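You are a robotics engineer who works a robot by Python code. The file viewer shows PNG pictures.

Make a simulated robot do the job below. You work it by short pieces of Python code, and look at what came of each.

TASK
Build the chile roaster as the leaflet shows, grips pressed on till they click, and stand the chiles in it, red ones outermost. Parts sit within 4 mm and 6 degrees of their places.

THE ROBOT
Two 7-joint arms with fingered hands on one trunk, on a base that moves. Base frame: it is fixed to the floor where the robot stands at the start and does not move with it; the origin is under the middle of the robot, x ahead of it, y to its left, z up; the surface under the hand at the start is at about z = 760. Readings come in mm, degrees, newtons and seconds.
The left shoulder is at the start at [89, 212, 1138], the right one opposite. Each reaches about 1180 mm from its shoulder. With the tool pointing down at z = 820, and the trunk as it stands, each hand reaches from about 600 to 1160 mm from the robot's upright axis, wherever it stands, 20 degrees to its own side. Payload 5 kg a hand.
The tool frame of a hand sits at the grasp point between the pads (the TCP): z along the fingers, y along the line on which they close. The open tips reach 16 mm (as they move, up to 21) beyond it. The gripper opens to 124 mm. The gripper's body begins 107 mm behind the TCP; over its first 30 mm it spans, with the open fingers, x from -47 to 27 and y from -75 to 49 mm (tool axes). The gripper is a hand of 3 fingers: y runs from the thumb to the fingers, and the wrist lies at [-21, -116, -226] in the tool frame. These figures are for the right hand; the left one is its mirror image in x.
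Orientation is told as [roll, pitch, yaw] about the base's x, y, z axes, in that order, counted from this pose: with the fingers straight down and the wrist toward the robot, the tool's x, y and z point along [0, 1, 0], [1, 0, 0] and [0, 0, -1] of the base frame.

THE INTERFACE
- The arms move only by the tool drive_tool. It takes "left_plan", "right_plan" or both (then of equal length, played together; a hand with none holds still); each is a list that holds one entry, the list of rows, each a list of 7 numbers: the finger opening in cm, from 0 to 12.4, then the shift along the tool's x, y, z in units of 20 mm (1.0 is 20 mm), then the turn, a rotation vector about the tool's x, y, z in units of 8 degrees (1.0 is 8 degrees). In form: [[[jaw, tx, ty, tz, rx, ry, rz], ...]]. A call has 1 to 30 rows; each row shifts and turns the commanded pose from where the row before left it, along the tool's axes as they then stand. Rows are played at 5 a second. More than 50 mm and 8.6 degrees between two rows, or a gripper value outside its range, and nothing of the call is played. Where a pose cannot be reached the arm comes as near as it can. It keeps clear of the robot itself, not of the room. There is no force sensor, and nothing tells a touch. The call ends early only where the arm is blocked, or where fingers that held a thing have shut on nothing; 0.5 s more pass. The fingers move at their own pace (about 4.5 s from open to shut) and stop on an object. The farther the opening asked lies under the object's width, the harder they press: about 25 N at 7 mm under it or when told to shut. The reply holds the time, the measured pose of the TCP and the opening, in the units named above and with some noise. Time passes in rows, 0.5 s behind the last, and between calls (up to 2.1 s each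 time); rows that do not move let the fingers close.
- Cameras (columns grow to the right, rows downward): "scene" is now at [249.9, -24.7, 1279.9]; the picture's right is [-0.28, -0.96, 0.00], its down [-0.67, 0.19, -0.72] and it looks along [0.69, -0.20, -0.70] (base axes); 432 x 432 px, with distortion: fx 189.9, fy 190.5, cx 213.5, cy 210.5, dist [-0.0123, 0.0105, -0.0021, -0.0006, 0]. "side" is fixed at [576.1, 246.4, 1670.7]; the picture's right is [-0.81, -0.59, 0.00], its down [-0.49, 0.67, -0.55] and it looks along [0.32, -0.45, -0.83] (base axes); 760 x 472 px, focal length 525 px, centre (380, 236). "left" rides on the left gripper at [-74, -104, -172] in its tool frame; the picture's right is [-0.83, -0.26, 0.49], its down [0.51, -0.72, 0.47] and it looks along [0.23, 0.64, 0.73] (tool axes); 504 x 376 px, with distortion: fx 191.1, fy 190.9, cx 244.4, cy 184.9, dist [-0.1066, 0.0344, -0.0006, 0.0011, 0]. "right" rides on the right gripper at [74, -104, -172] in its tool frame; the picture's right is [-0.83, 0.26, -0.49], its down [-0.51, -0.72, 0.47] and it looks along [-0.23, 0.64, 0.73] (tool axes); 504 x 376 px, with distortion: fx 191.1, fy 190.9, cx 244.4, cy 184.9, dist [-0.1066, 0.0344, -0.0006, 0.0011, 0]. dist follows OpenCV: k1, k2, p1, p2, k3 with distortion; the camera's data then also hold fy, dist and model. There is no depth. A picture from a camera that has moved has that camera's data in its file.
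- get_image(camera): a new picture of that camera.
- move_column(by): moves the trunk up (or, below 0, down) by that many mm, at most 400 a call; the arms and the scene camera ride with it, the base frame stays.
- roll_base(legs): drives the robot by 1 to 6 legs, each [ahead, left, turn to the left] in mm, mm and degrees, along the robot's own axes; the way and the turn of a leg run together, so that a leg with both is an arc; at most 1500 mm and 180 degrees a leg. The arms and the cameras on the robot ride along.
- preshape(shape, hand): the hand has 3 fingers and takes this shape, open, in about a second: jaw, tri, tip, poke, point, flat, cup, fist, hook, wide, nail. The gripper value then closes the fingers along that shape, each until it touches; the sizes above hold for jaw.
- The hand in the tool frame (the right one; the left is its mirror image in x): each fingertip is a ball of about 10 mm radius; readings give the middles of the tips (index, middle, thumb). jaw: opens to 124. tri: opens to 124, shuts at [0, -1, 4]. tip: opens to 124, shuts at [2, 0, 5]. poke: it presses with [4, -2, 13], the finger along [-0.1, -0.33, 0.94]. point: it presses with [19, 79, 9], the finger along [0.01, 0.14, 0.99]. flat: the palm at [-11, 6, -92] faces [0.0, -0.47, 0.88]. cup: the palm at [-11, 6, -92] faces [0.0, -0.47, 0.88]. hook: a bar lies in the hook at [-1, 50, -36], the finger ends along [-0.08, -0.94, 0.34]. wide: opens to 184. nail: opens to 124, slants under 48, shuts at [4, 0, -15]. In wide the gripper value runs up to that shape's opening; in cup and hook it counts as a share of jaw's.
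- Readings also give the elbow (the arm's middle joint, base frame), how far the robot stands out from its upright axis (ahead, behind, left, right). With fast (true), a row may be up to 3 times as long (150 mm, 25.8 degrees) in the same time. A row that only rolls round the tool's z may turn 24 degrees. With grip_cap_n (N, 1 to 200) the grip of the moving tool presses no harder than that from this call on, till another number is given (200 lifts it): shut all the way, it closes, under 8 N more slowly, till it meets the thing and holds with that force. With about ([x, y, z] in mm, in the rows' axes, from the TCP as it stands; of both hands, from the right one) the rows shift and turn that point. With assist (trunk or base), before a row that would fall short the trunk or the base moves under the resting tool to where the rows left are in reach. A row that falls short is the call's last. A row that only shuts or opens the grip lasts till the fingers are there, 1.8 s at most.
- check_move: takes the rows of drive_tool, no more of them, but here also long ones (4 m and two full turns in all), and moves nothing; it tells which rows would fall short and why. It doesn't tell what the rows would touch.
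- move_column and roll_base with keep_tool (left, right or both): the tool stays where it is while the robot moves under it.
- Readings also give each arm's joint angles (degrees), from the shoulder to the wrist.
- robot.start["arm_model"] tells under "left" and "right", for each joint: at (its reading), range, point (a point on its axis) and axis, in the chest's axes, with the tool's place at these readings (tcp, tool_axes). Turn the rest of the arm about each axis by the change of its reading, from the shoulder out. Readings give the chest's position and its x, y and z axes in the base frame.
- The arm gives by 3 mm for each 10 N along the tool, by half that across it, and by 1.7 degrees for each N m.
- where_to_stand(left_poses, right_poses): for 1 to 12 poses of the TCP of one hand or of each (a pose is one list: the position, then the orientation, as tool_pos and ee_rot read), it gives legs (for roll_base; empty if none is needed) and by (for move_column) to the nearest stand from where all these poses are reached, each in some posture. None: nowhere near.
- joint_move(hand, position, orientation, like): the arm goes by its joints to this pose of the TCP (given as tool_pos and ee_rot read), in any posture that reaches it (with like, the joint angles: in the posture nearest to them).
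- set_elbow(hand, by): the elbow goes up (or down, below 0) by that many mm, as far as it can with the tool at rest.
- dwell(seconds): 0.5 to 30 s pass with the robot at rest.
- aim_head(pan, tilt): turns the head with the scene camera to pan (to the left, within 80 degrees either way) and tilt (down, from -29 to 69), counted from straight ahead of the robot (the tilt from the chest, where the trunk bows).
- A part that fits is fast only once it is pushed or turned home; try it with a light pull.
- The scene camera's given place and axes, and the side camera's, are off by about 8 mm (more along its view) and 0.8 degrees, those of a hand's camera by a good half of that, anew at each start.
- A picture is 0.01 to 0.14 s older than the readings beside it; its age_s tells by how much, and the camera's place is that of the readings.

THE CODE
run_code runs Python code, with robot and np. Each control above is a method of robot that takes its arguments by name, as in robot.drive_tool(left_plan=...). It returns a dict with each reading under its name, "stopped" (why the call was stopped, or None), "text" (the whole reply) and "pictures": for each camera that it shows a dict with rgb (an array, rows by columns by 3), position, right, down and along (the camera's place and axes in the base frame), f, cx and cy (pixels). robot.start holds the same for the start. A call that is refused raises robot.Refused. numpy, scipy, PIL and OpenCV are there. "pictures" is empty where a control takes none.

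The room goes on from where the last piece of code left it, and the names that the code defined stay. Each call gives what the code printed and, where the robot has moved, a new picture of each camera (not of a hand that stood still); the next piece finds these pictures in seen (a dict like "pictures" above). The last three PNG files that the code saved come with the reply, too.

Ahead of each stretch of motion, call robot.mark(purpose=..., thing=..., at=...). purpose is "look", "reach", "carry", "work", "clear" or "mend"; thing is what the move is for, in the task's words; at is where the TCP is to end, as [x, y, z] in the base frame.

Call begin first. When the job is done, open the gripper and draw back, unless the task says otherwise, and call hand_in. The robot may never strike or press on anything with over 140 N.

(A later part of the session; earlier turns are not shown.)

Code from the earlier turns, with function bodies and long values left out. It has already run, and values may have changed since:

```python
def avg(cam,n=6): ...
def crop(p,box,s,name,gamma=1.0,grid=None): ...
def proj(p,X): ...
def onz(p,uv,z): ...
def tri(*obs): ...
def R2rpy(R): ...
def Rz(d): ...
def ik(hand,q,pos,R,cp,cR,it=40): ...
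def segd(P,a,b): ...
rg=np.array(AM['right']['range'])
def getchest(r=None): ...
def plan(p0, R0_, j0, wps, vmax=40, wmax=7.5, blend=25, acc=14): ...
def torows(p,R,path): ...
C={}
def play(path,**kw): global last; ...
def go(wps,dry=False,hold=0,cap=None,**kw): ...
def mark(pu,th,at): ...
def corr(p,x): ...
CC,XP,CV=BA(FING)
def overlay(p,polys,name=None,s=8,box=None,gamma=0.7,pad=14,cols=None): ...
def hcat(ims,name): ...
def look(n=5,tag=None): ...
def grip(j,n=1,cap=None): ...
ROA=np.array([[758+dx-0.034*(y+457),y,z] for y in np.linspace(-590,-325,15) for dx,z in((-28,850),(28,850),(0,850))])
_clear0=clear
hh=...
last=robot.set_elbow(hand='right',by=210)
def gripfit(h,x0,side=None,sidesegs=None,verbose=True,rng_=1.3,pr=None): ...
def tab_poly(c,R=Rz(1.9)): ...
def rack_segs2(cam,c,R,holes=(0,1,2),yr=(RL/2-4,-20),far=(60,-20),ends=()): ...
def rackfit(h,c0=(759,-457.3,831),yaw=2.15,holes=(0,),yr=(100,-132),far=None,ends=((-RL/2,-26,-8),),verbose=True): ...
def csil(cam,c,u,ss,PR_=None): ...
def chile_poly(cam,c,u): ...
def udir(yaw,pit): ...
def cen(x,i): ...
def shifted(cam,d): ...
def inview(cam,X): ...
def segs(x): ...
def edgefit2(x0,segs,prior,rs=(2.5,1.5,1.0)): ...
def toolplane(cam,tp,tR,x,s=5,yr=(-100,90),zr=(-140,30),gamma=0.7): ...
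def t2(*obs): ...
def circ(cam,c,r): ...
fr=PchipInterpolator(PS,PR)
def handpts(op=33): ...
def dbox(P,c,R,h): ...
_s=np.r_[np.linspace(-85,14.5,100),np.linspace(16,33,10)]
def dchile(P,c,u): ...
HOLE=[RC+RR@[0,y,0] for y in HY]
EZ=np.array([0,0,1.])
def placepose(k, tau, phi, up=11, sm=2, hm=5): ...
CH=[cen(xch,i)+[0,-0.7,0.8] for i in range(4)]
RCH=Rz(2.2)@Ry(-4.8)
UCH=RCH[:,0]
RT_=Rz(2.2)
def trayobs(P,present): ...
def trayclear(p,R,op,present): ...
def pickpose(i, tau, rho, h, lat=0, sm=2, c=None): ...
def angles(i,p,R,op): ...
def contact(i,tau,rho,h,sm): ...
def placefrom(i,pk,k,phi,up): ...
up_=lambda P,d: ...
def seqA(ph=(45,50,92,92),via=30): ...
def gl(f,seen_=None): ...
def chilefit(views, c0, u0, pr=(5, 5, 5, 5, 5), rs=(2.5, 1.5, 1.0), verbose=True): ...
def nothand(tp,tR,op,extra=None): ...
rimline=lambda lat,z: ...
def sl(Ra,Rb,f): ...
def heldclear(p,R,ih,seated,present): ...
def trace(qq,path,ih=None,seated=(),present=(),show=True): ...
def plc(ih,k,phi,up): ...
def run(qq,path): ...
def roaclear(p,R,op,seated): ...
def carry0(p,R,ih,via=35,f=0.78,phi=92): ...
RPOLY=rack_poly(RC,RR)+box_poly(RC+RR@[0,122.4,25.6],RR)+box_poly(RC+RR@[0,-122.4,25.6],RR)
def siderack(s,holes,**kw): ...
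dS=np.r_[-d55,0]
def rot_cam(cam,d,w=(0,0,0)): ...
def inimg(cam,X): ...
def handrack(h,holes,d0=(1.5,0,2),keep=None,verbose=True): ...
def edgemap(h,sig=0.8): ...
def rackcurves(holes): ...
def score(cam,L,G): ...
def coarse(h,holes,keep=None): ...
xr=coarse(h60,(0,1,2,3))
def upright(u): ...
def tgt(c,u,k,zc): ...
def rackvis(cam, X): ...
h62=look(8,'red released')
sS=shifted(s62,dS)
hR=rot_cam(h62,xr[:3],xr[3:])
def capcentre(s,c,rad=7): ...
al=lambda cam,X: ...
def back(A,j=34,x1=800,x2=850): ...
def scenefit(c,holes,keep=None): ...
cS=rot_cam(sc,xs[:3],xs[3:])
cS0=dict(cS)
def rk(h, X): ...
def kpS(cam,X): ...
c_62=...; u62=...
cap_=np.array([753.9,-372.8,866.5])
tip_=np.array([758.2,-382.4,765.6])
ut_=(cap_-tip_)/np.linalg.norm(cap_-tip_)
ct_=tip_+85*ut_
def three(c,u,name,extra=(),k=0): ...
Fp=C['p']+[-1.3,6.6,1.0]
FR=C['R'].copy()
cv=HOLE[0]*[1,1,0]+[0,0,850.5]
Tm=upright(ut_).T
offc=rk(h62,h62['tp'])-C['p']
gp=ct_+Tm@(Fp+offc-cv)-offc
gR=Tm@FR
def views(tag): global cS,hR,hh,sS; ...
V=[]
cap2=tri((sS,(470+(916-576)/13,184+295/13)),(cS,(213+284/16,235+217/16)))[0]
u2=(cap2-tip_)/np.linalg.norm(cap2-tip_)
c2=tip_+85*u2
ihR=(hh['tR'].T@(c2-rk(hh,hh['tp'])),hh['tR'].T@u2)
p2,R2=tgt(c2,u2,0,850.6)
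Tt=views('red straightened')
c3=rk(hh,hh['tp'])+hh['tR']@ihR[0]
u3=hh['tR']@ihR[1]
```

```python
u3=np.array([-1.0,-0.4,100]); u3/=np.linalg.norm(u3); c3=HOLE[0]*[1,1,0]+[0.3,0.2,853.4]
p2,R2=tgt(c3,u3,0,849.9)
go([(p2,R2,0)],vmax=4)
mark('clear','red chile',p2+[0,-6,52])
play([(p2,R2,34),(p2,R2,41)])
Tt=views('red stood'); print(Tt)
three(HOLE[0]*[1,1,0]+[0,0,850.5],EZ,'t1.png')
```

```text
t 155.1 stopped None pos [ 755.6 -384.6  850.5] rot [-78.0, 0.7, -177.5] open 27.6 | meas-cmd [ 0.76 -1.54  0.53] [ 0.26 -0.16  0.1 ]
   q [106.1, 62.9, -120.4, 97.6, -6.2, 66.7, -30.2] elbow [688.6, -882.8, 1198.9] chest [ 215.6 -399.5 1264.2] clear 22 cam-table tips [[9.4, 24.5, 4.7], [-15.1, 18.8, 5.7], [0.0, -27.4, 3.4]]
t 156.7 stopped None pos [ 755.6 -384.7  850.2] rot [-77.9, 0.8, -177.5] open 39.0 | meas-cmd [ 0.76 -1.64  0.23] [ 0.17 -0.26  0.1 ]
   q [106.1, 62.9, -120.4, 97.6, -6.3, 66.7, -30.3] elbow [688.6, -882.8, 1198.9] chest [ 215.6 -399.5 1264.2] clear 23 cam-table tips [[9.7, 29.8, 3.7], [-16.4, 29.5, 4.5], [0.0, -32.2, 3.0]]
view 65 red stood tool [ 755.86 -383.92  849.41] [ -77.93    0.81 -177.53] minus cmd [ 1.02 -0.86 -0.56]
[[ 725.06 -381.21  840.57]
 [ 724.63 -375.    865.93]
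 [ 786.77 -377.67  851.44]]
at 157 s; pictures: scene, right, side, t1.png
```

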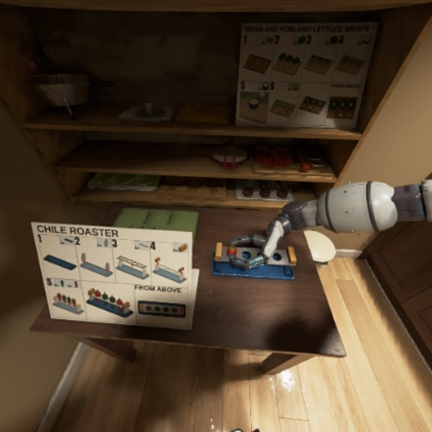

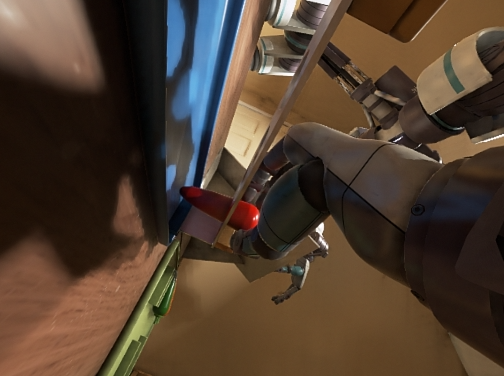

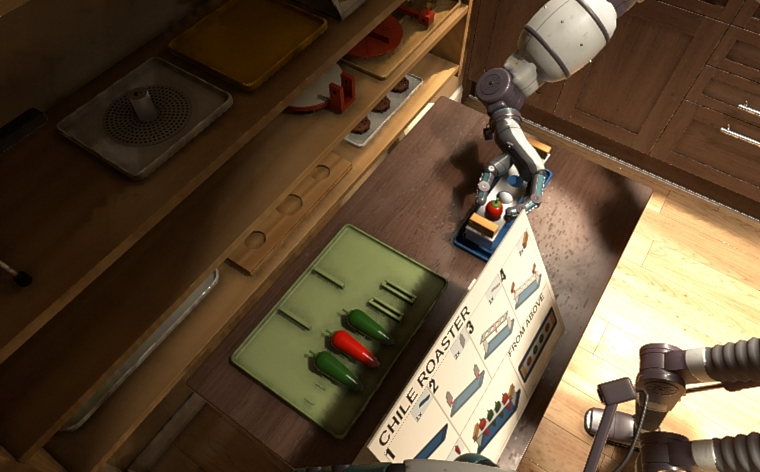

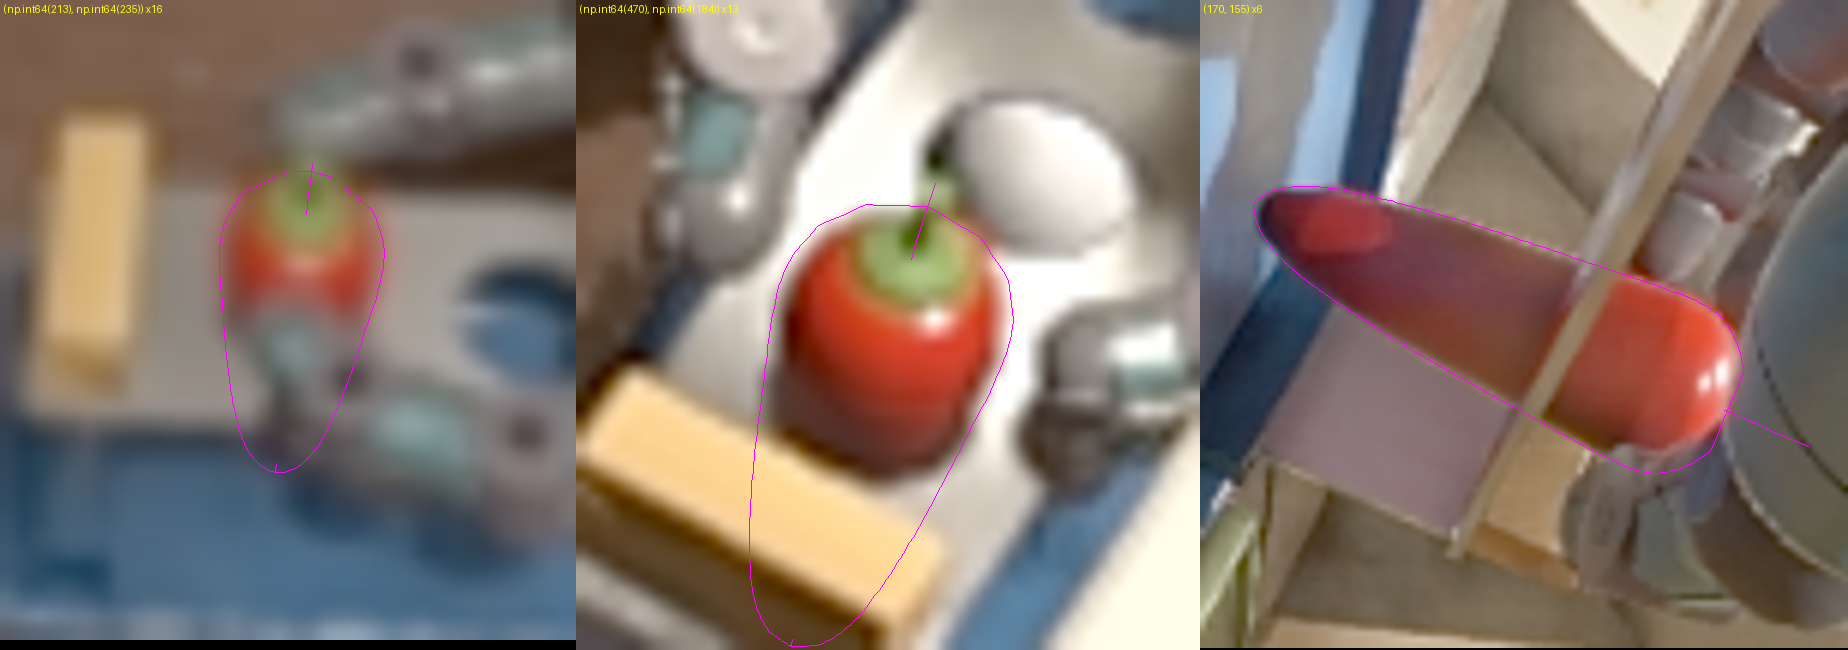

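```python
CH=[CH[0],np.array([847.3,42.0,783.2]),np.array([849.6,-5.8,783.2]),np.array([851.2,-55.6,783.2])]; FLOOR=766.3
_r=np.r_[np.maximum(fr(_s[:100])-0.6,0.5),8,np.full(9,2.7)]
def contact(i,tau,rho,h,sm):
    lat=0;op=30
    for _ in range(4):
        p,R=pickpose(i,tau,rho,h,lat,sm); P,r,N=handpts(op); d=dchile(P@R.T+p,CH[i],UCH)-r; df=d[:27].min(); dt=d[54:90].min()
        op-=df+dt; lat+=(dt-df)/2
    return lat,op
for i,pres,taus,rhos in ((3,[2],(18,24),(-6,-10,-14,-18)),(1,[2],(22,27),(4,8,12,16)),(2,[],(27,),(-4,0,4))):
    for tau in taus:
        for rho in rhos:
            for h in np.arange(-4,16,0.5):
                lat,op=contact(i,tau,rho,h,12); p,R=pickpose(i,tau,rho,h,lat,12); cl=trayclear(p,R,op,pres)
                if cl[0][0]>-0.3: break
            s_,an=angles(i,p,R,op); print(i,'tau',tau,'rho',rho,'h',h,'op',round(op,1),'lat',round(lat,1),s_,an,'off',round(((2*an[0]+an[1])/3+an[2])/2,1),cl[:3])
for k,tau in ((1,18),(1,22),(2,22),(2,27),(3,27),(3,32)):
    pk=pickpose(2,tau,0,3,0,12); ih=(pk[1].T@(CH[2]-pk[0]),pk[1].T@UCH)
    for phi in (85,92,99): print(k+1,tau,phi,roaclear(*plc(ih,k,phi,0),41,range(k))[:4])
```

```text
3 tau 18 rho -6 h 7.5 op 29.7 lat -0.7 [-11.3  12.   -3.1] [26. 10. 13.] off 16.8 [(-0.0, 'middle-ch2'), (2.2, 'index-ch2'), (5.3, 'thumb-holder')]
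3 tau 18 rho -10 h 5.5 op 30.9 lat -0.6 [-11.3  12.   -3.1] [26.  9.  4.] off 12.2 [(-0.1, 'middle-ch2'), (1.9, 'thumb-holder'), (2.2, 'index-ch2')]
3 tau 18 rho -14 h 5.0 op 31.2 lat -0.6 [-11.3  12.   -3.1] [29. 12. -1.] off 11.2 [(-0.2, 'thumb-holder'), (0.8, 'middle-ch2'), (3.3, 'index-ch2')]
3 tau 18 rho -18 h 8.0 op 29.3 lat -0.7 [-11.3  12.   -3.1] [40. 23.  2.] off 18.2 [(0.1, 'thumb-holder'), (4.2, 'middle-ch2'), (7.2, 'thumb-rib3-1')]
3 tau 24 rho -6 h 8.0 op 29.1 lat -0.8 [-10.4  12.   -2.3] [30.  7. 14.] off 18.2 [(0.1, 'middle-ch2'), (3.2, 'index-ch2'), (5.7, 'thumb-holder')]
3 tau 24 rho -10 h 6.0 op 30.5 lat -0.7 [-10.4  12.   -2.3] [29.  7.  5.] off 13.3 [(-0.1, 'middle-ch2'), (2.3, 'thumb-holder'), (3.1, 'index-ch2')]
3 tau 24 rho -14 h 5.5 op 30.8 lat -0.7 [-10.4  12.   -2.3] [32. 10.  0.] off 12.3 [(0.1, 'thumb-holder'), (0.6, 'middle-ch2'), (4.3, 'index-ch2')]
3 tau 24 rho -18 h 8.0 op 29.1 lat -0.8 [-10.4  12.   -2.3] [42. 19.  2.] off 18.2 [(0.0, 'thumb-holder'), (3.6, 'middle-ch2'), (7.4, 'thumb-rib3-1')]
1 tau 22 rho 4 h 9.5 op 27.9 lat -0.8 [-10.7  12.   -2.5] [22.  2. 27.] off 21.2 [(-0.1, 'thumb-ch2'), (8.9, 'middle-floor'), (13.3, 'index-rib1+1')]
1 tau 22 rho 8 h 7.5 op 29.5 lat -0.8 [-10.7  12.   -2.5] [14. -7. 27.] off 17.0 [(-0.2, 'thumb-ch2'), (5.1, 'middle-floor'), (10.2, 'index-rib1+1')]
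1 tau 22 rho 12 h 6.0 op 30.5 lat -0.7 [-10.7  12.   -2.5] [  6. -14.  27.] off 13.2 [(0.0, 'thumb-ch2'), (1.9, 'middle-floor'), (7.5, 'index-rib1+1')]
1 tau 22 rho 16 h 5.5 op 30.8 lat -0.7 [-10.7  12.   -2.5] [  1. -19.  30.] off 12.2 [(-0.2, 'middle-floor'), (1.2, 'thumb-ch2'), (5.6, 'index-rib1+1')]
1 tau 27 rho 4 h 9.5 op 27.6 lat -1.0 [-9.8 12.  -1.8] [24. -1. 27.] off 21.3 [(-0.2, 'thumb-ch2'), (7.7, 'middle-floor'), (13.9, 'index-rib1+1')]
1 tau 27 rho 8 h 8.0 op 29.0 lat -0.9 [-9.8 12.  -1.8] [16. -8. 28.] off 18.0 [(0.2, 'thumb-ch2'), (4.5, 'middle-floor'), (11.3, 'index-rib1+1')]
1 tau 27 rho 12 h 6.0 op 30.4 lat -0.8 [-9.8 12.  -1.8] [  8. -17.  27.] off 13.3 [(-0.0, 'thumb-ch2'), (0.7, 'middle-floor'), (8.2, 'index-rib1+1')]
1 tau 27 rho 16 h 7.0 op 29.7 lat -0.9 [-9.8 12.  -1.8] [  6. -19.  34.] off 15.8 [(0.2, 'middle-floor'), (2.5, 'thumb-ch2'), (7.6, 'index-rib1+1')]
2 tau 27 rho -4 h -1.5 op 32.9 lat -0.5 [-9.8 12.  -1.8] [  7. -16.  -5.] off -2.8 [(0.1, 'middle-floor'), (3.4, 'thumb-rib3+1'), (4.5, 'thumb-floor')]
2 tau 27 rho 0 h 0.0 op 32.7 lat -0.6 [-9.8 12.  -1.8] [  6. -18.   2.] off 0.0 [(-0.2, 'middle-floor'), (5.7, 'index-rib1-1'), (6.0, 'thumb-rib3+1')]
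2 tau 27 rho 4 h 2.0 op 32.3 lat -0.6 [-9.8 12.  -1.8] [  7. -18.  11.] off 4.8 [(0.0, 'middle-floor'), (5.9, 'index-rib1-1'), (7.8, 'index-rib2+1')]
2 18 85 [(-0.0, 'index-rack'), (7.9, 'thumb-rack'), (8.1, 'palm-gripR'), (18.8, 'thumb-gripR')]
2 18 92 [(-0.1, 'index-rack'), (8.0, 'thumb-rack'), (8.9, 'palm-gripR'), (19.1, 'palm-rack')]
2 18 99 [(-0.2, 'index-rack'), (8.0, 'thumb-rack'), (12.0, 'palm-gripR'), (19.1, 'palm-rack')]
2 22 85 [(0.6, 'index-rack'), (8.5, 'thumb-rack'), (17.2, 'palm-gripR'), (23.0, 'middle-rack')]
2 22 92 [(0.5, 'index-rack'), (8.5, 'thumb-rack'), (17.9, 'palm-gripR'), (23.0, 'middle-rack')]
2 22 99 [(0.3, 'index-rack'), (8.5, 'thumb-rack'), (20.0, 'palm-gripR'), (23.0, 'middle-rack')]
3 22 85 [(0.6, 'index-rack'), (2.0, 'thumb-gripR'), (2.6, 'palm-gripR'), (5.6, 'index-gripR')]
3 22 92 [(-0.4, 'index-gripR'), (0.3, 'palm-gripR'), (0.5, 'index-rack'), (8.5, 'thumb-rack')]
3 22 99 [(-2.5, 'index-gripR'), (0.3, 'index-rack'), (0.3, 'palm-gripR'), (8.5, 'thumb-rack')]
3 27 85 [(1.4, 'index-rack'), (8.8, 'thumb-gripR'), (9.2, 'thumb-rack'), (10.6, 'palm-gripR')]
3 27 92 [(1.4, 'index-rack'), (7.2, 'index-gripR'), (8.7, 'palm-gripR'), (9.3, 'thumb-rack')]
3 27 99 [(1.2, 'index-rack'), (4.7, 'index-gripR'), (8.7, 'palm-gripR'), (9.3, 'thumb-rack')]
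4 27 85 [(1.4, 'index-rack'), (1.8, 'thumb-gripR'), (9.2, 'thumb-rack'), (12.6, 'index-gripR')]
4 27 92 [(1.4, 'index-rack'), (6.6, 'thumb-gripR'), (7.5, 'index-gripR'), (9.3, 'thumb-rack')]
4 27 99 [(1.2, 'index-rack'), (2.5, 'index-gripR'), (9.3, 'thumb-rack'), (11.5, 'thumb-gripR')]
4 32 85 [(2.5, 'index-rack'), (3.4, 'thumb-gripR'), (10.1, 'thumb-rack'), (12.7, 'index-gripR')]
4 32 92 [(2.4, 'index-rack'), (7.6, 'index-gripR'), (8.0, 'thumb-gripR'), (10.1, 'thumb-rack')]
4 32 99 [(2.3, 'index-rack'), (2.5, 'index-gripR'), (10.1, 'thumb-rack'), (12.9, 'thumb-gripR')]
at 157 s; pictures: none, as the robot has not moved
```

```python
cp,cR=getchest(); q=np.array(last['right_joint angles'])
AP={3:pickpose(3,20,-11,4.5,0.3,12),1:pickpose(1,27,11,4.5,0,12),2:pickpose(2,28,-3,-0.5,-0.6,12)}
def back(p,R,j0,A,j,x1=795,x2=835,f1=0.28,f2=0.72,tw=0):
    return plan(p,R,j0,[(p+[0,-4,58],R,j0),(np.array([x1,p[1]*0.5-140,938.]),Rz(tw*0.7)@sl(R,A[1],f1),j),(np.array([x2,(A[0][1]-55)*0.4-140,905.]),Rz(tw)@sl(R,A[1],f2),j),(A[0]+[0,-18,72],sl(R,A[1],0.97),j),(A[0]+[0,0,28],A[1],j)],vmax=40,wmax=7.8,blend=22)
def carry(p,R,ih,k,x1=838,x2=805,f1=0.3,f2=0.75,tw=0,phi=92):
    H=plc(ih,k,phi,82)
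    return plan(p,R,0,[(p*[1,1,0]+[0,-6,850],sl(R,H[1],0.03),0),(np.array([x1,p[1]*0.6-140,905.]),Rz(tw)@sl(R,H[1],f1),0),(np.array([x2,H[0][1]*0.75-25,950.]),Rz(tw*.7)@sl(R,H[1],f2),0),(H[0]+[22,0,12],sl(R,H[1],0.97),0),(H[0],H[1],0)],vmax=38,wmax=7.4,blend=24)
def summ(qq,path,ih,seated,present,name):
    cl=(1e9,''); mg=1e9; em=0; rc=(1e9,''); hc=(1e9,''); fo=1e9; dq=0; q6=1e9
    for n,(p,R,j) in enumerate(path):
        q2,e,pts=ik('right',qq,p,R,cp,cR); dq=max(dq,abs(q2-qq).max()); qq=q2; cl=min(cl,_clear0('right',p,R,pts)); mg=min(mg,np.minimum(qq-rg[:,0],rg[:,1]-qq).min()); em=max(em,e); q6=min(q6,qq[5])
        if n>2: rc=min(rc,roaclear(p,R,max(j,30),seated)[0])
        if ih: hc=min(hc,heldclear(p,R,ih,seated,present))
        fo=min(fo,segd(ROA+[0,0,35],pts[3],pts[5])-62)
    print(name,len(path),'rows',qq.round(),'el',round(pts[3][2]),'mg',round(mg),'err',round(em,1),'dq',round(dq),'q6min',round(q6),round(cl[0]),cl[1],rc,hc if ih else '','fore',round(fo)); return qq
def cycle(qq,p,R,j,todo,tw=0,**kw):
    for i,k in todo:
        pres=[a for a,b in todo if b>k]
        qq=summ(qq,back(p,R,j,AP[i],36,tw=tw),None,range(k),pres+[i],' back%d'%i)
        for d in (14,0,16): qq,e,pts=ik('right',qq,AP[i][0]+[0,0,d],AP[i][1],cp,cR); c_l=_clear0('right',AP[i][0]+[0,0,d],AP[i][1],pts); d==0 and print('   pick',qq.round(),round(c_l[0]),c_l[1])
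        ih=(AP[i][1].T@(CH[i]-AP[i][0]),AP[i][1].T@UCH)
        qq=summ(qq,carry(AP[i][0]+[0,0,16],AP[i][1],ih,k,tw=tw),ih,range(k),pres,' carry%d'%i)
        for d in (60,30,0): p,R=plc(ih,k,92,d); qq=ik('right',qq,p,R,cp,cR)[0]
        print('   place',qq.round()); j=41
for tw in (0,10,20):
    print('tw',tw); cycle(q,C['p'],C['R'],C['j'],[(3,1),(1,2),(2,3)],tw)
```

```text
tw 0
 back3 20 rows [ 125.   12. -144.   75.   25.   31.   86.] el 1306 mg 3 err 0.1 dq 8 q6min 29 31 cam-table (22.3, 'index-ch0')  fore 36
   pick [ 123.   12. -144.   73.   25.   31.   84.] 39 fore-shelf
 carry3 19 rows [ 122.   72. -127.  105.  -13.   69.  -14.] el 1254 mg 3 err 0.1 dq 7 q6min 30 40 fore-shelf (48.8, 'index-ch0') (7, 'gripL') fore 116
   place [ 114.   67. -128.  100.  -11.   67.  -23.]
 back1 22 rows [ 119.   -8. -147.   45.    0.   52.  130.] el 1256 mg 0 err 0.3 dq 11 q6min 29 19 fore-shelf (22.1, 'index-ch1')  fore 63
   pick [ 116.   -8. -147.   41.   -0.   52.  129.] 19 fore-shelf
 carry1 21 rows [ 119.   78. -119.  106.  -23.   73.   -4.] el 1245 mg 0 err 0.1 dq 9 q6min 33 20 fore-shelf (47.5, 'index-ch1') (6, 'gripL') fore 151
   place [ 112.   73. -121.  101.  -21.   70.  -13.]
 back2 20 rows [ 119.    6. -139.   59.    5.   43.  113.] el 1259 mg 8 err 0.1 dq 9 q6min 37 11 fore-shelf (25.5, 'index-ch1')  fore 98
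   pick [ 117.    5. -139.   56.    5.   43.  111.] 11 fore-shelf
 carry2 20 rows [ 121.   81. -121.  104.  -25.   78.   -4.] el 1247 mg 8 err 0.1 dq 8 q6min 37 11 fore-shelf (47.9, 'index-ch2') (5, 's2') fore 177
   place [ 114.   76. -124.   99.  -23.   74.  -14.]
tw 10
 back3 20 rows [ 125.   13. -143.   75.   23.   31.   87.] el 1302 mg 4 err 0.1 dq 9 q6min 31 31 cam-table (22.9, 'index-ch0')  fore 36
   pick [ 122.   13. -143.   73.   22.   31.   86.] 39 fore-shelf
 carry3 19 rows [ 122.   72. -126.  105.  -14.   69.  -14.] el 1252 mg 4 err 0.1 dq 7 q6min 31 34 fore-shelf (50.2, 'index-ch0') (8, 'gripL') fore 116
   place [ 113.   67. -127.  100.  -11.   67.  -23.]
 back1 22 rows [ 119.   -8. -147.   45.    0.   52.  130.] el 1256 mg 0 err 0.3 dq 11 q6min 39 19 fore-shelf (22.6, 'index-ch1')  fore 63
   pick [ 116.   -8. -147.   41.   -0.   52.  129.] 19 fore-shelf
 carry1 21 rows [ 120.   78. -120.  106.  -23.   73.   -4.] el 1247 mg 0 err 0.1 dq 9 q6min 42 20 fore-shelf (48.5, 'index-ch1') (5, 'gripL') fore 151
   place [ 113.   73. -123.  101.  -21.   70.  -13.]
 back2 20 rows [ 120.    6. -139.   59.    6.   43.  112.] el 1260 mg 8 err 0.1 dq 10 q6min 41 11 fore-shelf (27.5, 'index-ch1')  fore 98
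   pick [ 117.    5. -139.   56.    6.   43.  111.] 11 fore-shelf
 carry2 21 rows [ 122.   81. -122.  104.  -25.   78.   -4.] el 1248 mg 8 err 0.1 dq 8 q6min 42 11 fore-shelf (47.5, 'index-ch2') (7, 'gripL') fore 177
   place [ 115.   76. -125.   99.  -23.   74.  -14.]
tw 20
 back3 21 rows [ 125.   14. -142.   75.   21.   31.   88.] el 1299 mg 5 err 0.1 dq 9 q6min 30 14 fore-shelf (22.5, 'index-ch0')  fore 36
   pick [ 122.   13. -142.   73.   21.   31.   87.] 39 fore-shelf
 carry3 20 rows [ 121.   72. -125.  105.  -14.   69.  -14.] el 1251 mg 5 err 0.1 dq 7 q6min 31 8 fore-shelf (50.5, 'index-ch0') (7, 'gripL') fore 116
   place [ 113.   67. -127.  100.  -12.   67.  -23.]
 back1 22 rows [ 119.   -8. -147.   45.    0.   52.  130.] el 1256 mg 0 err 0.3 dq 11 q6min 46 19 fore-shelf (23.7, 'index-ch1')  fore 63
   pick [ 116.   -8. -147.   41.   -0.   52.  129.] 19 fore-shelf
 carry1 22 rows [ 121.   78. -121.  106.  -22.   73.   -4.] el 1249 mg 0 err 0.1 dq 8 q6min 47 20 fore-shelf (49.5, 'index-ch1') (8, 'gripL') fore 151
   place [ 114.   73. -124.  101.  -21.   70.  -14.]
 back2 21 rows [ 120.    5. -140.   59.    7.   43.  112.] el 1261 mg 7 err 0.1 dq 10 q6min 42 0 fore-shelf (28.1, 'index-ch1')  fore 98
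   pick [ 117.    5. -140.   56.    6.   43.  111.] 11 fore-shelf
 carry2 22 rows [ 123.   81. -123.  104.  -24.   78.   -5.] el 1249 mg 8 err 0.1 dq 7 q6min 42 -3 fore-shelf (47.6, 'index-ch2') (5, 'gripL') fore 177
   place [ 116.   76. -126.   99.  -22.   74.  -14.]
at 157 s; pictures: none, as the robot has not moved
```

```python
path=back(C['p'],C['R'],C['j'],AP[3],35.5)
print([roaclear(p+offc,R,39,[0])[0] for p,R,j in path[:6]])
ih3=(AP[3][1].T@(CH[3]-AP[3][0]),AP[3][1].T@UCH)
txt=robot.check_move(right_plan=[torows(C['p'],C['R'],path+[(*AP[3],35)]+carry(AP[3][0]+[0,0,16],AP[3][1],ih3,1)[2::3])])['text']; print(txt)
if txt.startswith('every'):
    mark('reach','green chile',AP[3][0])
    play(path)
    Tt=views('above green -55'); h66=hh
    kp=nothand(hh['tp'],hh['tR'],35)
    F={i:chilefit([(hh,kp,0.5)],CH[i]+[0,0,1.2],UCH,pr=(4,4,0.1,0.3,3)) for i in (3,)}
    Tt=np.array(hh['tips'])@hh['tR'].T+hh['tp']; print((Tt-F[3][0])@RT_)
    P=[]
    for i in (1,2,3): P+=chile_poly(hh,CH[i],UCH)
    overlay(hh,P,'t1.png',s=7,box=(160,140,300,280),gamma=0.6)
    c1=HOLE[0]*[1,1,0]+[0,0,850.5]
    overlay(cS,chile_poly(cS,c1,EZ)+RPOLY[:1]+RPOLY[7:],'t2.png',s=14,box=(205,232,305,284),gamma=0.6)
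```

```text
[(2.0, 'thumb-ch0'), (9.5, 'index-ch0'), (20.0, 'index-ch0'), (22.6, 'index-ch0'), (33.1, 'index-ch0'), (47.7, 'index-ch0')]
every row is in reach
right fingertips at the last pose, as now bent (base frame): [[736.0, -439.0, 926.0], [736.0, -430.0, 950.0], [798.0, -436.0, 935.0]]
t 161.2 stopped None pos [849.2 -57.4 817.7] rot [14.9, -10.7, 93.4] open 36.4 | meas-cmd [-0.05 -0.44 -1.52] [-0.25 -0.22  0.23]
   q [121.4, 17.1, -134.9, 74.6, 5.9, 29.9, 98.4] elbow [783.9, -523.2, 1276.1] chest [ 215.4 -399.1 1264.3] clear 38 fore-shelf tips [[9.2, 28.1, 5.3], [-15.5, 28.4, 4.3], [-0.3, -29.0, 3.3]]
view 66 above green -55 tool [849.86 -57.59 817.85] [ 14.88 -10.71  93.41] minus cmd [ 0.62 -0.64 -1.37]
chile [852.3 -56.7 784.4] u [1.   0.04 0.08] tip [767.7 -60.4 777.3] d [ 1.1 -1.1 -0.   0.  -0.3] sd [0.6 0.5 0.1 0.3 0.6] n 18 med 0.16
[[-13.28  27.09  35.96]
 [ 10.81  28.89  30.74]
 [ -2.41 -28.7   24.85]]
at 161 s; pictures: scene, right, side, t1.png, t2.png
```

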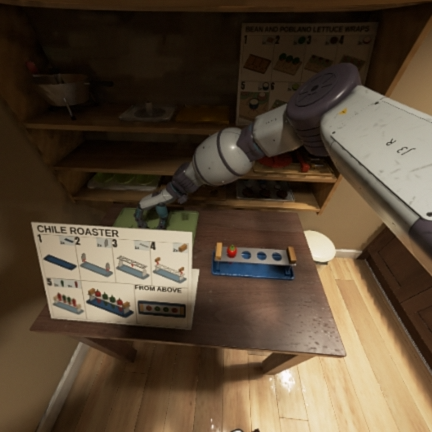

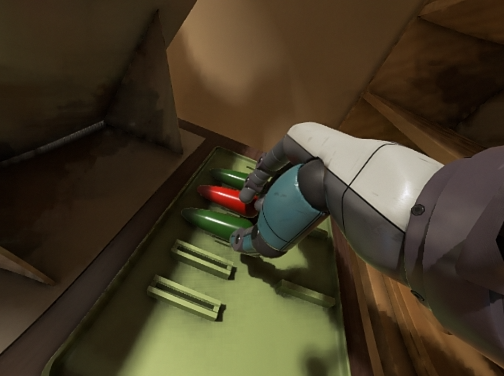

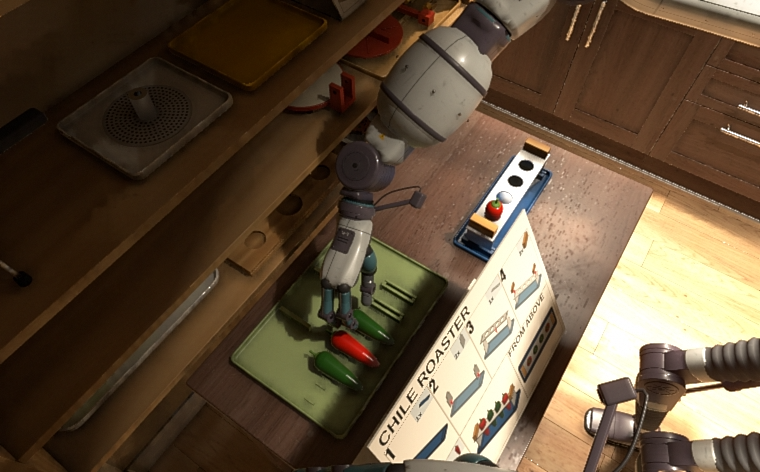

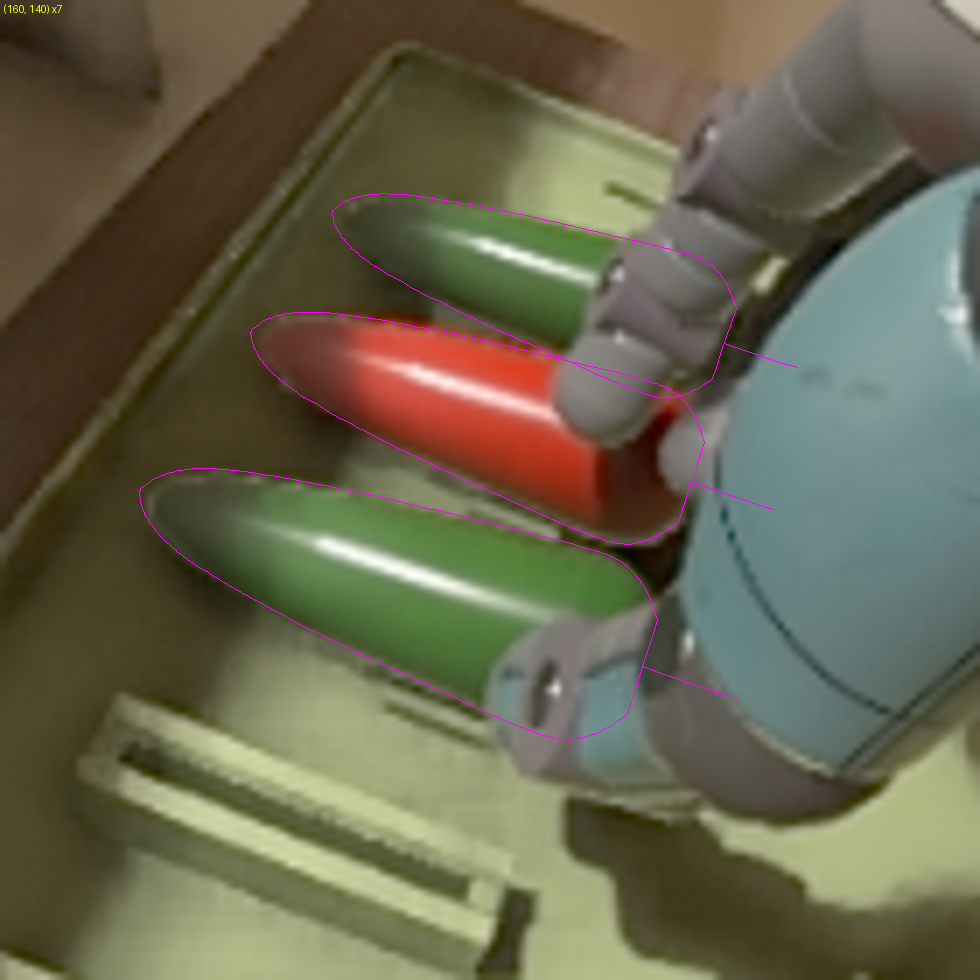

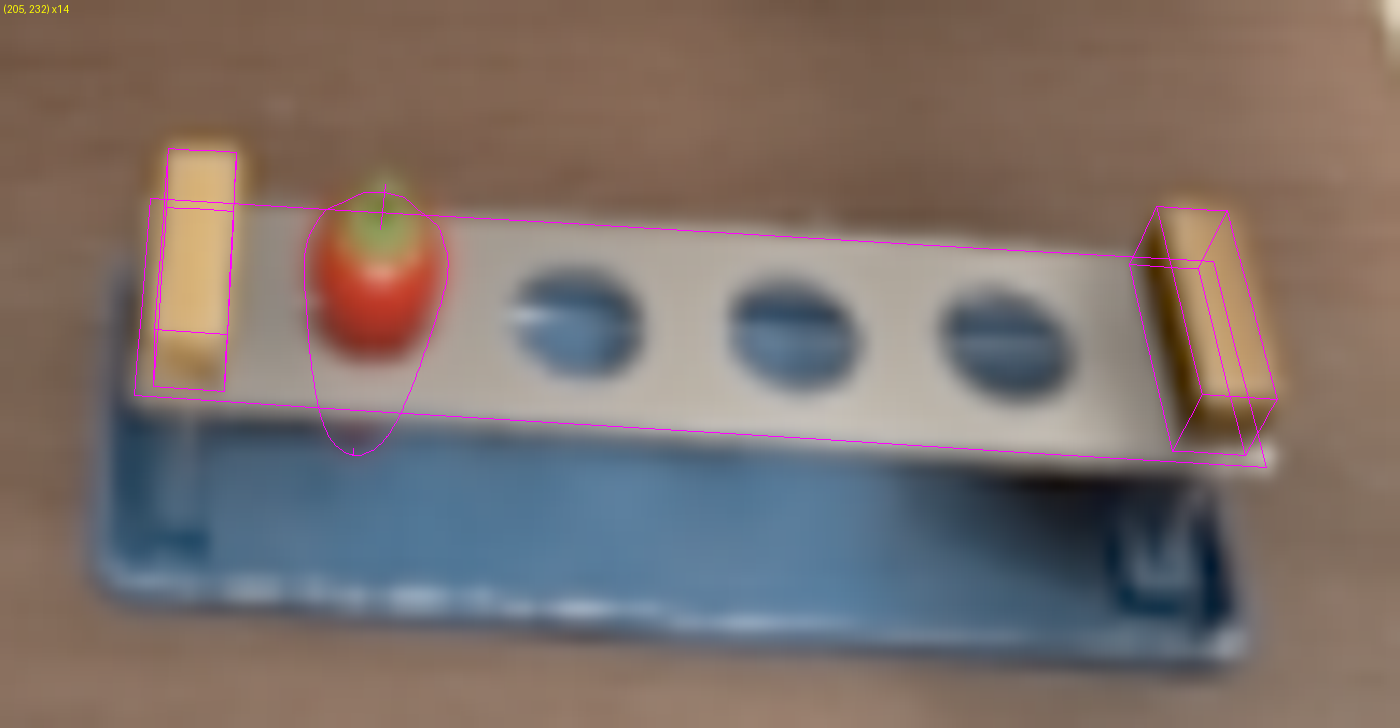

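```python
print(onz(hh,(177.4,239),781),onz(hh,(233.1,262.4),781))
g=AP[3][0]+[0.3,0.6,1.0]
print(trayclear(g+[0.6,-0.6,-1.4],AP[3][1],36,[2,3])[:6])
go([(g+[2.5,0,8],AP[3][1],35.5),(g,AP[3][1],35.5)],vmax=12,blend=4)
hh=look(6,'at green -55'); kp=nothand(hh['tp'],hh['tR'],35)
F={i:chilefit([(hh,kp,0.5)],CH[i],UCH,pr=(4,4,0.1,0.3,3)) for i in (2,3)}
Tt=np.array(hh['tips'])@hh['tR'].T+hh['tp']; print((Tt-F[3][0])@RCH)
overlay(hh,chile_poly(hh,*F[2])+chile_poly(hh,*F[3]),'t1.png',s=7,box=(160,140,300,280),gamma=0.6)
```

```text
[ 785.37 -100.59  781.  ] [854.87 -98.68 781.  ]
[(-2.3, 'middle-ch2'), (-0.9, 'index-ch2'), (-0.6, 'thumb-holder'), (1.3, 'thumb-ch3'), (2.9, 'index-ch3'), (3.8, 'middle-ch3')]
t 162.3 stopped None pos [849.5 -57.1 792.8] rot [15.0, -10.8, 93.4] open 35.9 | meas-cmd [-0.05 -0.74  0.58] [-0.15 -0.12  0.25]
   q [117.3, 17.4, -132.0, 72.3, 1.2, 29.8, 99.8] elbow [787.9, -525.5, 1248.6] chest [ 214.3 -399.3 1266. ] clear 39 fore-shelf tips [[9.2, 28.1, 5.3], [-15.5, 28.4, 4.3], [-0.3, -29.0, 3.3]]
view 67 at green -55 tool [849.94 -57.2  791.45] [ 14.96 -10.85  93.39] minus cmd [ 0.39 -0.84 -0.77]
chile [845.8  -1.9 783.2] u [0.99 0.08 0.09] tip [761.3  -8.5 775.9] d [-3.8  3.9  0.   0.  -2.2] sd [0.7 1.1 0.1 0.3 1.1] n 13 med 0.19
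chile [851.2 -55.  783.2] u [0.99 0.05 0.08] tip [766.6 -59.4 776. ] d [-0.   0.6 -0.   0.  -0.7] sd [0.6 0.5 0.1 0.3 0.6] n 20 med 0.27
[[-11.21  25.77  11.83]
 [ 12.35  27.58   4.57]
 [ -1.34 -30.    -0.3 ]]
at 162 s; pictures: scene, right, side, t1.png
```

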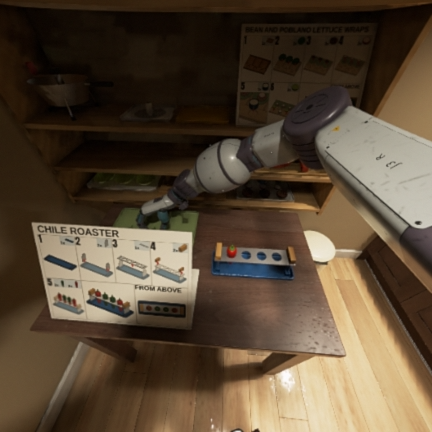

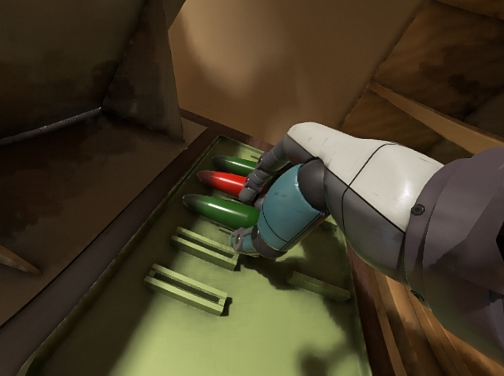

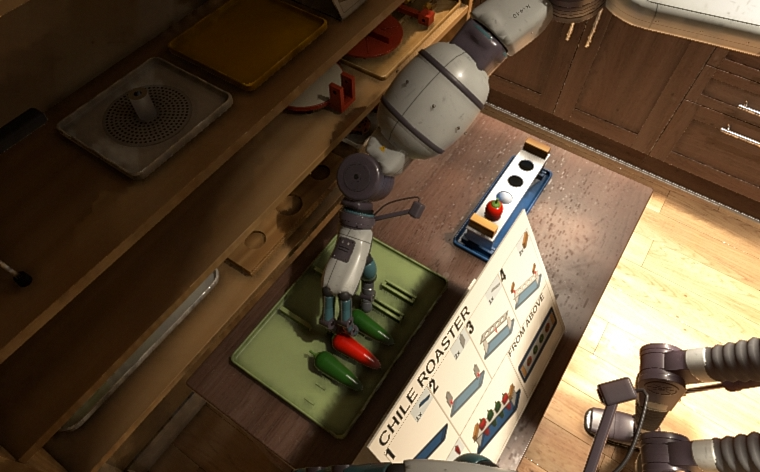

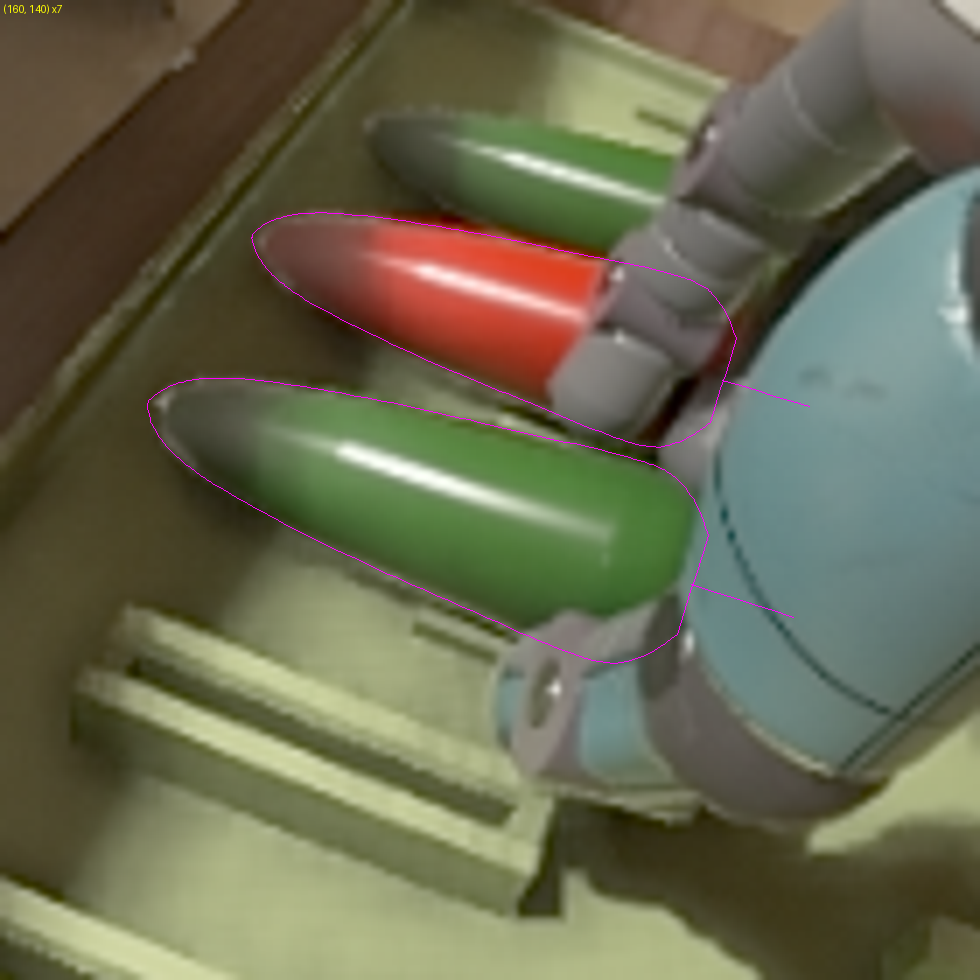

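```python
g2_=C['p']+[1.5,0,-2.5]
play([(C['p']+[0.8,0,-1.2],C['R'],31),(g2_,C['R'],0),(g2_,C['R'],0)],grip_cap_n=7)
h68=look(6,'green gripped'); kp=nothand(h68['tp'],h68['tR'],29)
c_,u_=chilefit([(h68,kp,0.5)],F[3][0],F[3][1],pr=(4,4,0.1,0.3,3))
Tt=np.array(h68['tips'])@h68['tR'].T+h68['tp']; print((Tt-c_)@RCH)
ih68=(h68['tR'].T@(c_-h68['tp']),h68['tR'].T@u_); print(ih68)
if last['right_opening']>22:
    mark('carry','green chile',plc(ih68,1,92,0)[0])
    go([(C['p']+[0,-1,16],C['R'],0)],vmax=8)
    views('green lifted'); h69=hh
    hcat([overlay(h,chile_poly(h,h['tp']+h['tR']@ih68[0],h['tR']@ih68[1]),None,s=8,box=(170,165,280,265),gamma=0.6) for h in (h68,h69)],'t1.png')
```

```text
t 163.3 stopped None pos [851.5 -57.6 789.8] rot [14.9, -10.8, 93.4] open 29.5 | meas-cmd [ 0.45 -1.24  0.08] [-0.15 -0.22  0.23]
   q [117.0, 17.4, -131.9, 71.9, 1.2, 29.9, 99.7] elbow [787.4, -523.8, 1242.5] chest [ 214.3 -399.4 1266. ] clear 38 fore-shelf tips [[9.1, 23.2, 5.1], [-16.4, 23.0, 4.9], [-0.3, -27.0, 2.6]]
view 68 green gripped tool [851.48 -57.49 789.44] [ 14.93 -10.8   93.36] minus cmd [ 0.43 -1.13 -0.29]
chile [852.4 -55.3 783.2] u [0.99 0.08 0.09] tip [767.9 -61.8 775.9] d [ 1.2 -0.3 -0.   0.  -1.4] sd [0.6 0.6 0.1 0.3 0.7] n 17 med 0.26
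[[-10.82  20.95   8.99]
 [ 13.23  22.45   0.64]
 [ -0.92 -28.15  -1.28]]
(array([-2.65,  0.88,  6.05]), array([-0.94,  0.03, -0.33]))
t 164.4 stopped None pos [851.3 -58.7 804. ] rot [14.8, -10.7, 93.3] open 27.3 | meas-cmd [ 0.25 -1.34 -1.72] [-0.24 -0.32  0.11]
   q [118.6, 17.9, -132.3, 73.4, 1.2, 29.8, 100.5] elbow [788.9, -529.4, 1256.9] chest [ 214.4 -399.3 1265.9] clear 38 fore-shelf tips [[9.1, 23.2, 5.1], [-16.4, 23.0, 4.9], [0.1, -25.9, 4.6]]
view 69 green lifted tool [851.19 -58.85 803.75] [ 14.87 -10.75  93.35] minus cmd [ 0.15 -1.49 -1.97]
at 164 s; pictures: scene, right, side, t1.png
```

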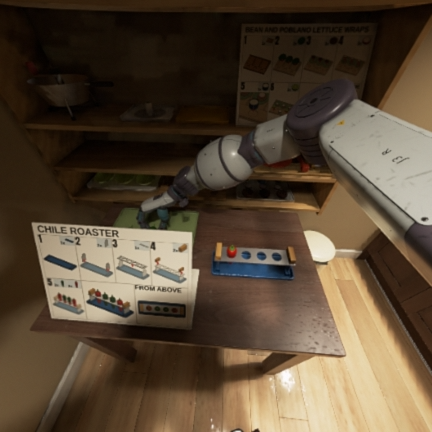

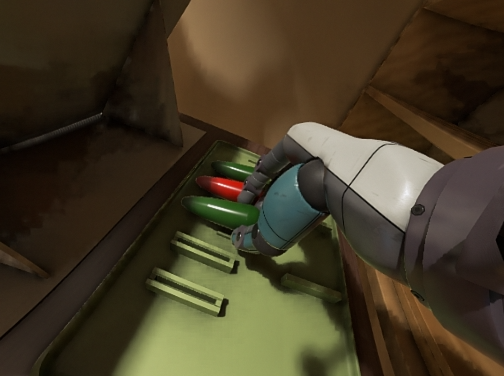

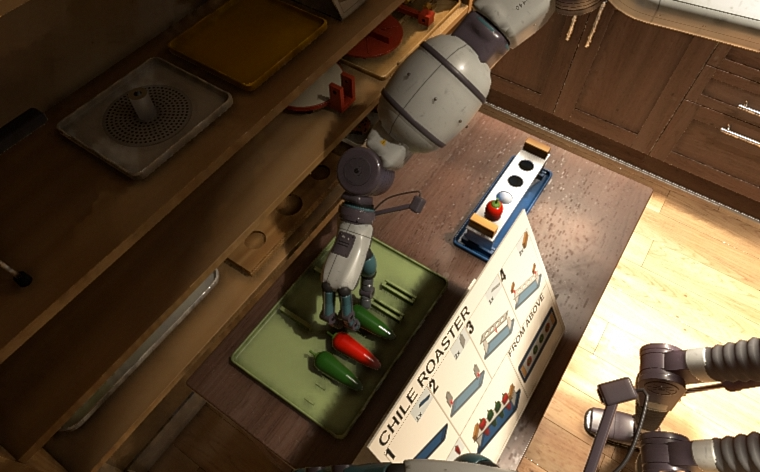

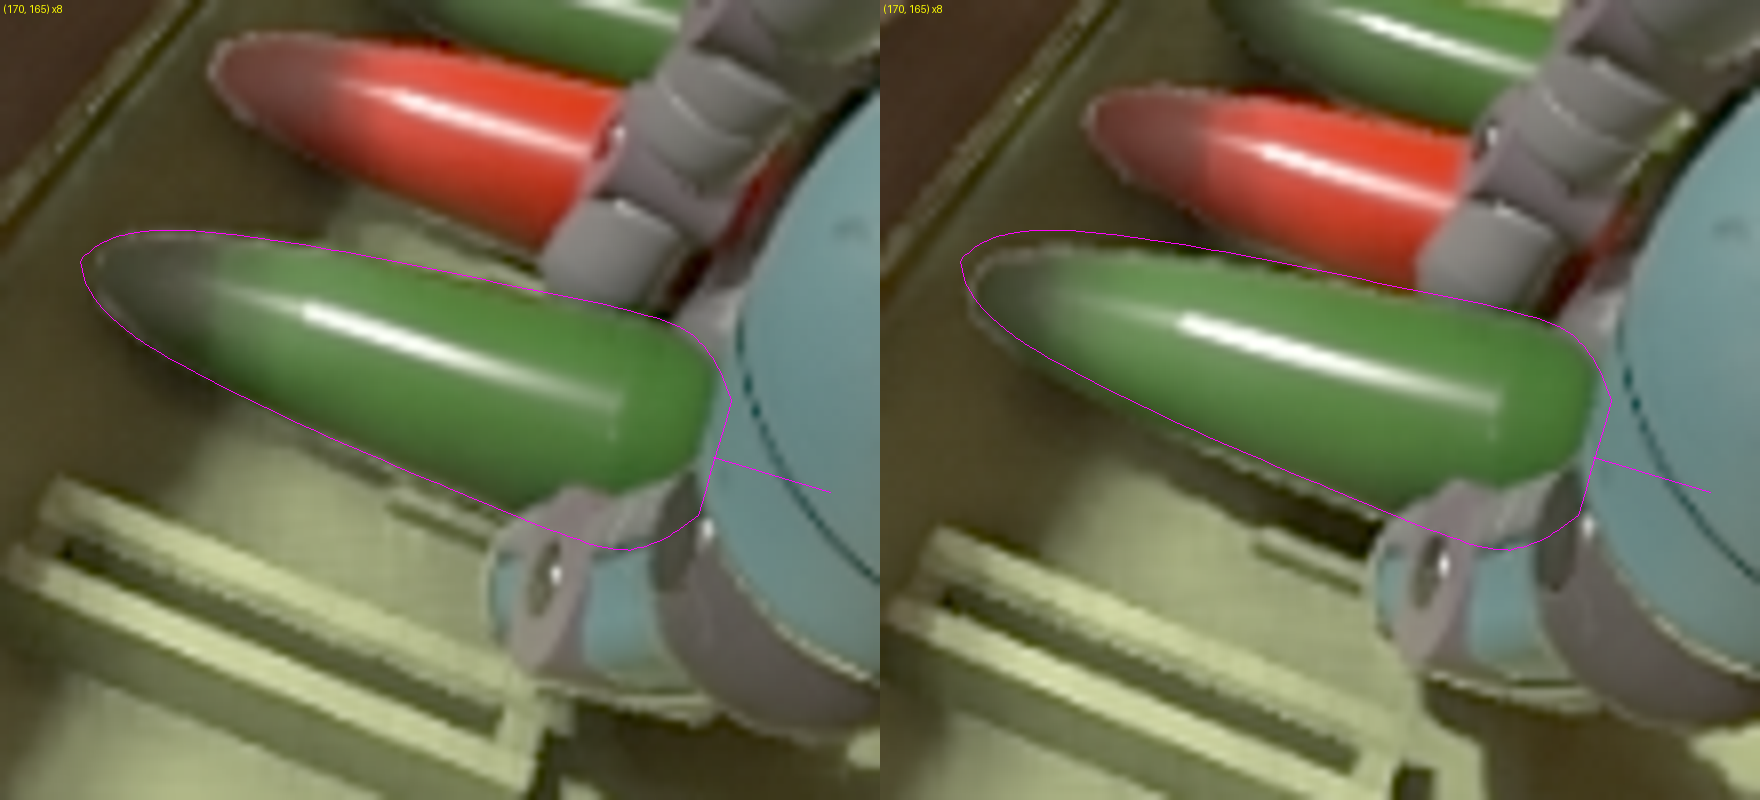

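```python
kp=nothand(h69['tp'],h69['tR'],28)
sT=shifted(sS,-dS+np.array([-0.5,2.0,0]))
for i in (1,2):
    a_=chilefit([(sT,kp,0.4)],CH[i],UCH,pr=(4,4,0.1,0.3,3))
c69,u69=chilefit([(h69,kp,0.5),(sT,kp,0.4)],h69['tp']+h69['tR']@ih68[0],h69['tR']@ih68[1],pr=(1.5,1.5,1.5,5,5))
ih69=(h69['tR'].T@(c69-h69['tp']),h69['tR'].T@u69); print(ih69)
hcat([overlay(h69,chile_poly(h69,c69,u69),None,s=8,gamma=0.6),overlay(sT,chile_poly(sT,c69,u69),None,s=10,gamma=0.5)],'t1.png')
def carry(p,R,ih,k,x1=838,x2=810,f1=0.3,f2=0.75,tw=0,phi=92):
    H=plc(ih,k,phi,84)
    return plan(p,R,0,[(p*[1,1,0]+[0,-6,850],sl(R,H[1],0.03),0),(np.array([x1,p[1]*0.6-140,908.]),sl(R,H[1],f1),0),(np.array([x2,H[0][1]*0.75-25,960.]),sl(R,H[1],f2),0),(H[0]+[26,0,18],sl(R,H[1],0.97),0),(H[0],H[1],0)],vmax=36,wmax=7.2,blend=24)
cp,cR=getchest(); q=np.array(last['right_joint angles'])
path=carry(C['p'],C['R'],ih69,1); summ(q,path,ih69,[0],[1,2],'carry')
print(roaclear(*plc(ih69,1,92,0),30,[0])[:3])
```

```text
chile [847.7  41.9 783.2] u [1.   0.01 0.08] tip [763.   41.4 776.2] d [ 0.4 -0.1 -0.  -0.   1.9] sd [0.7 0.4 0.1 0.3 0.5] n 21 med 0.78
chile [844.9  -8.5 783.2] u [ 1.   -0.01  0.08] tip [760.2  -7.4 776.2] d [-4.7 -2.7 -0.   0.   3. ] sd [0.6 0.4 0.1 0.3 0.4] n 17 med 0.47
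chile [851.6 -57.2 796.8] u [0.99 0.09 0.12] tip [767.5 -64.4 787. ] d [-0.5 -0.5 -0.7  1.6 -0.6] sd [0.6 0.5 0.6 0.8 0.6] n 31 med 0.23
(array([-2.35,  0.3 ,  6.79]), array([-0.93,  0.05, -0.36]))
carry 19 rows [ 105.   74. -105.  105.  -18.   71.   -5.] el 1217 mg 15 err 0.1 dq 8 q6min 29 38 fore-shelf (59.9, 'index-ch0') (14, 'gripL') fore 118
[(2.7, 'index-rack'), (8.5, 'thumb-rack'), (15.7, 'palm-gripR')]
at 164 s; pictures: t1.png
```

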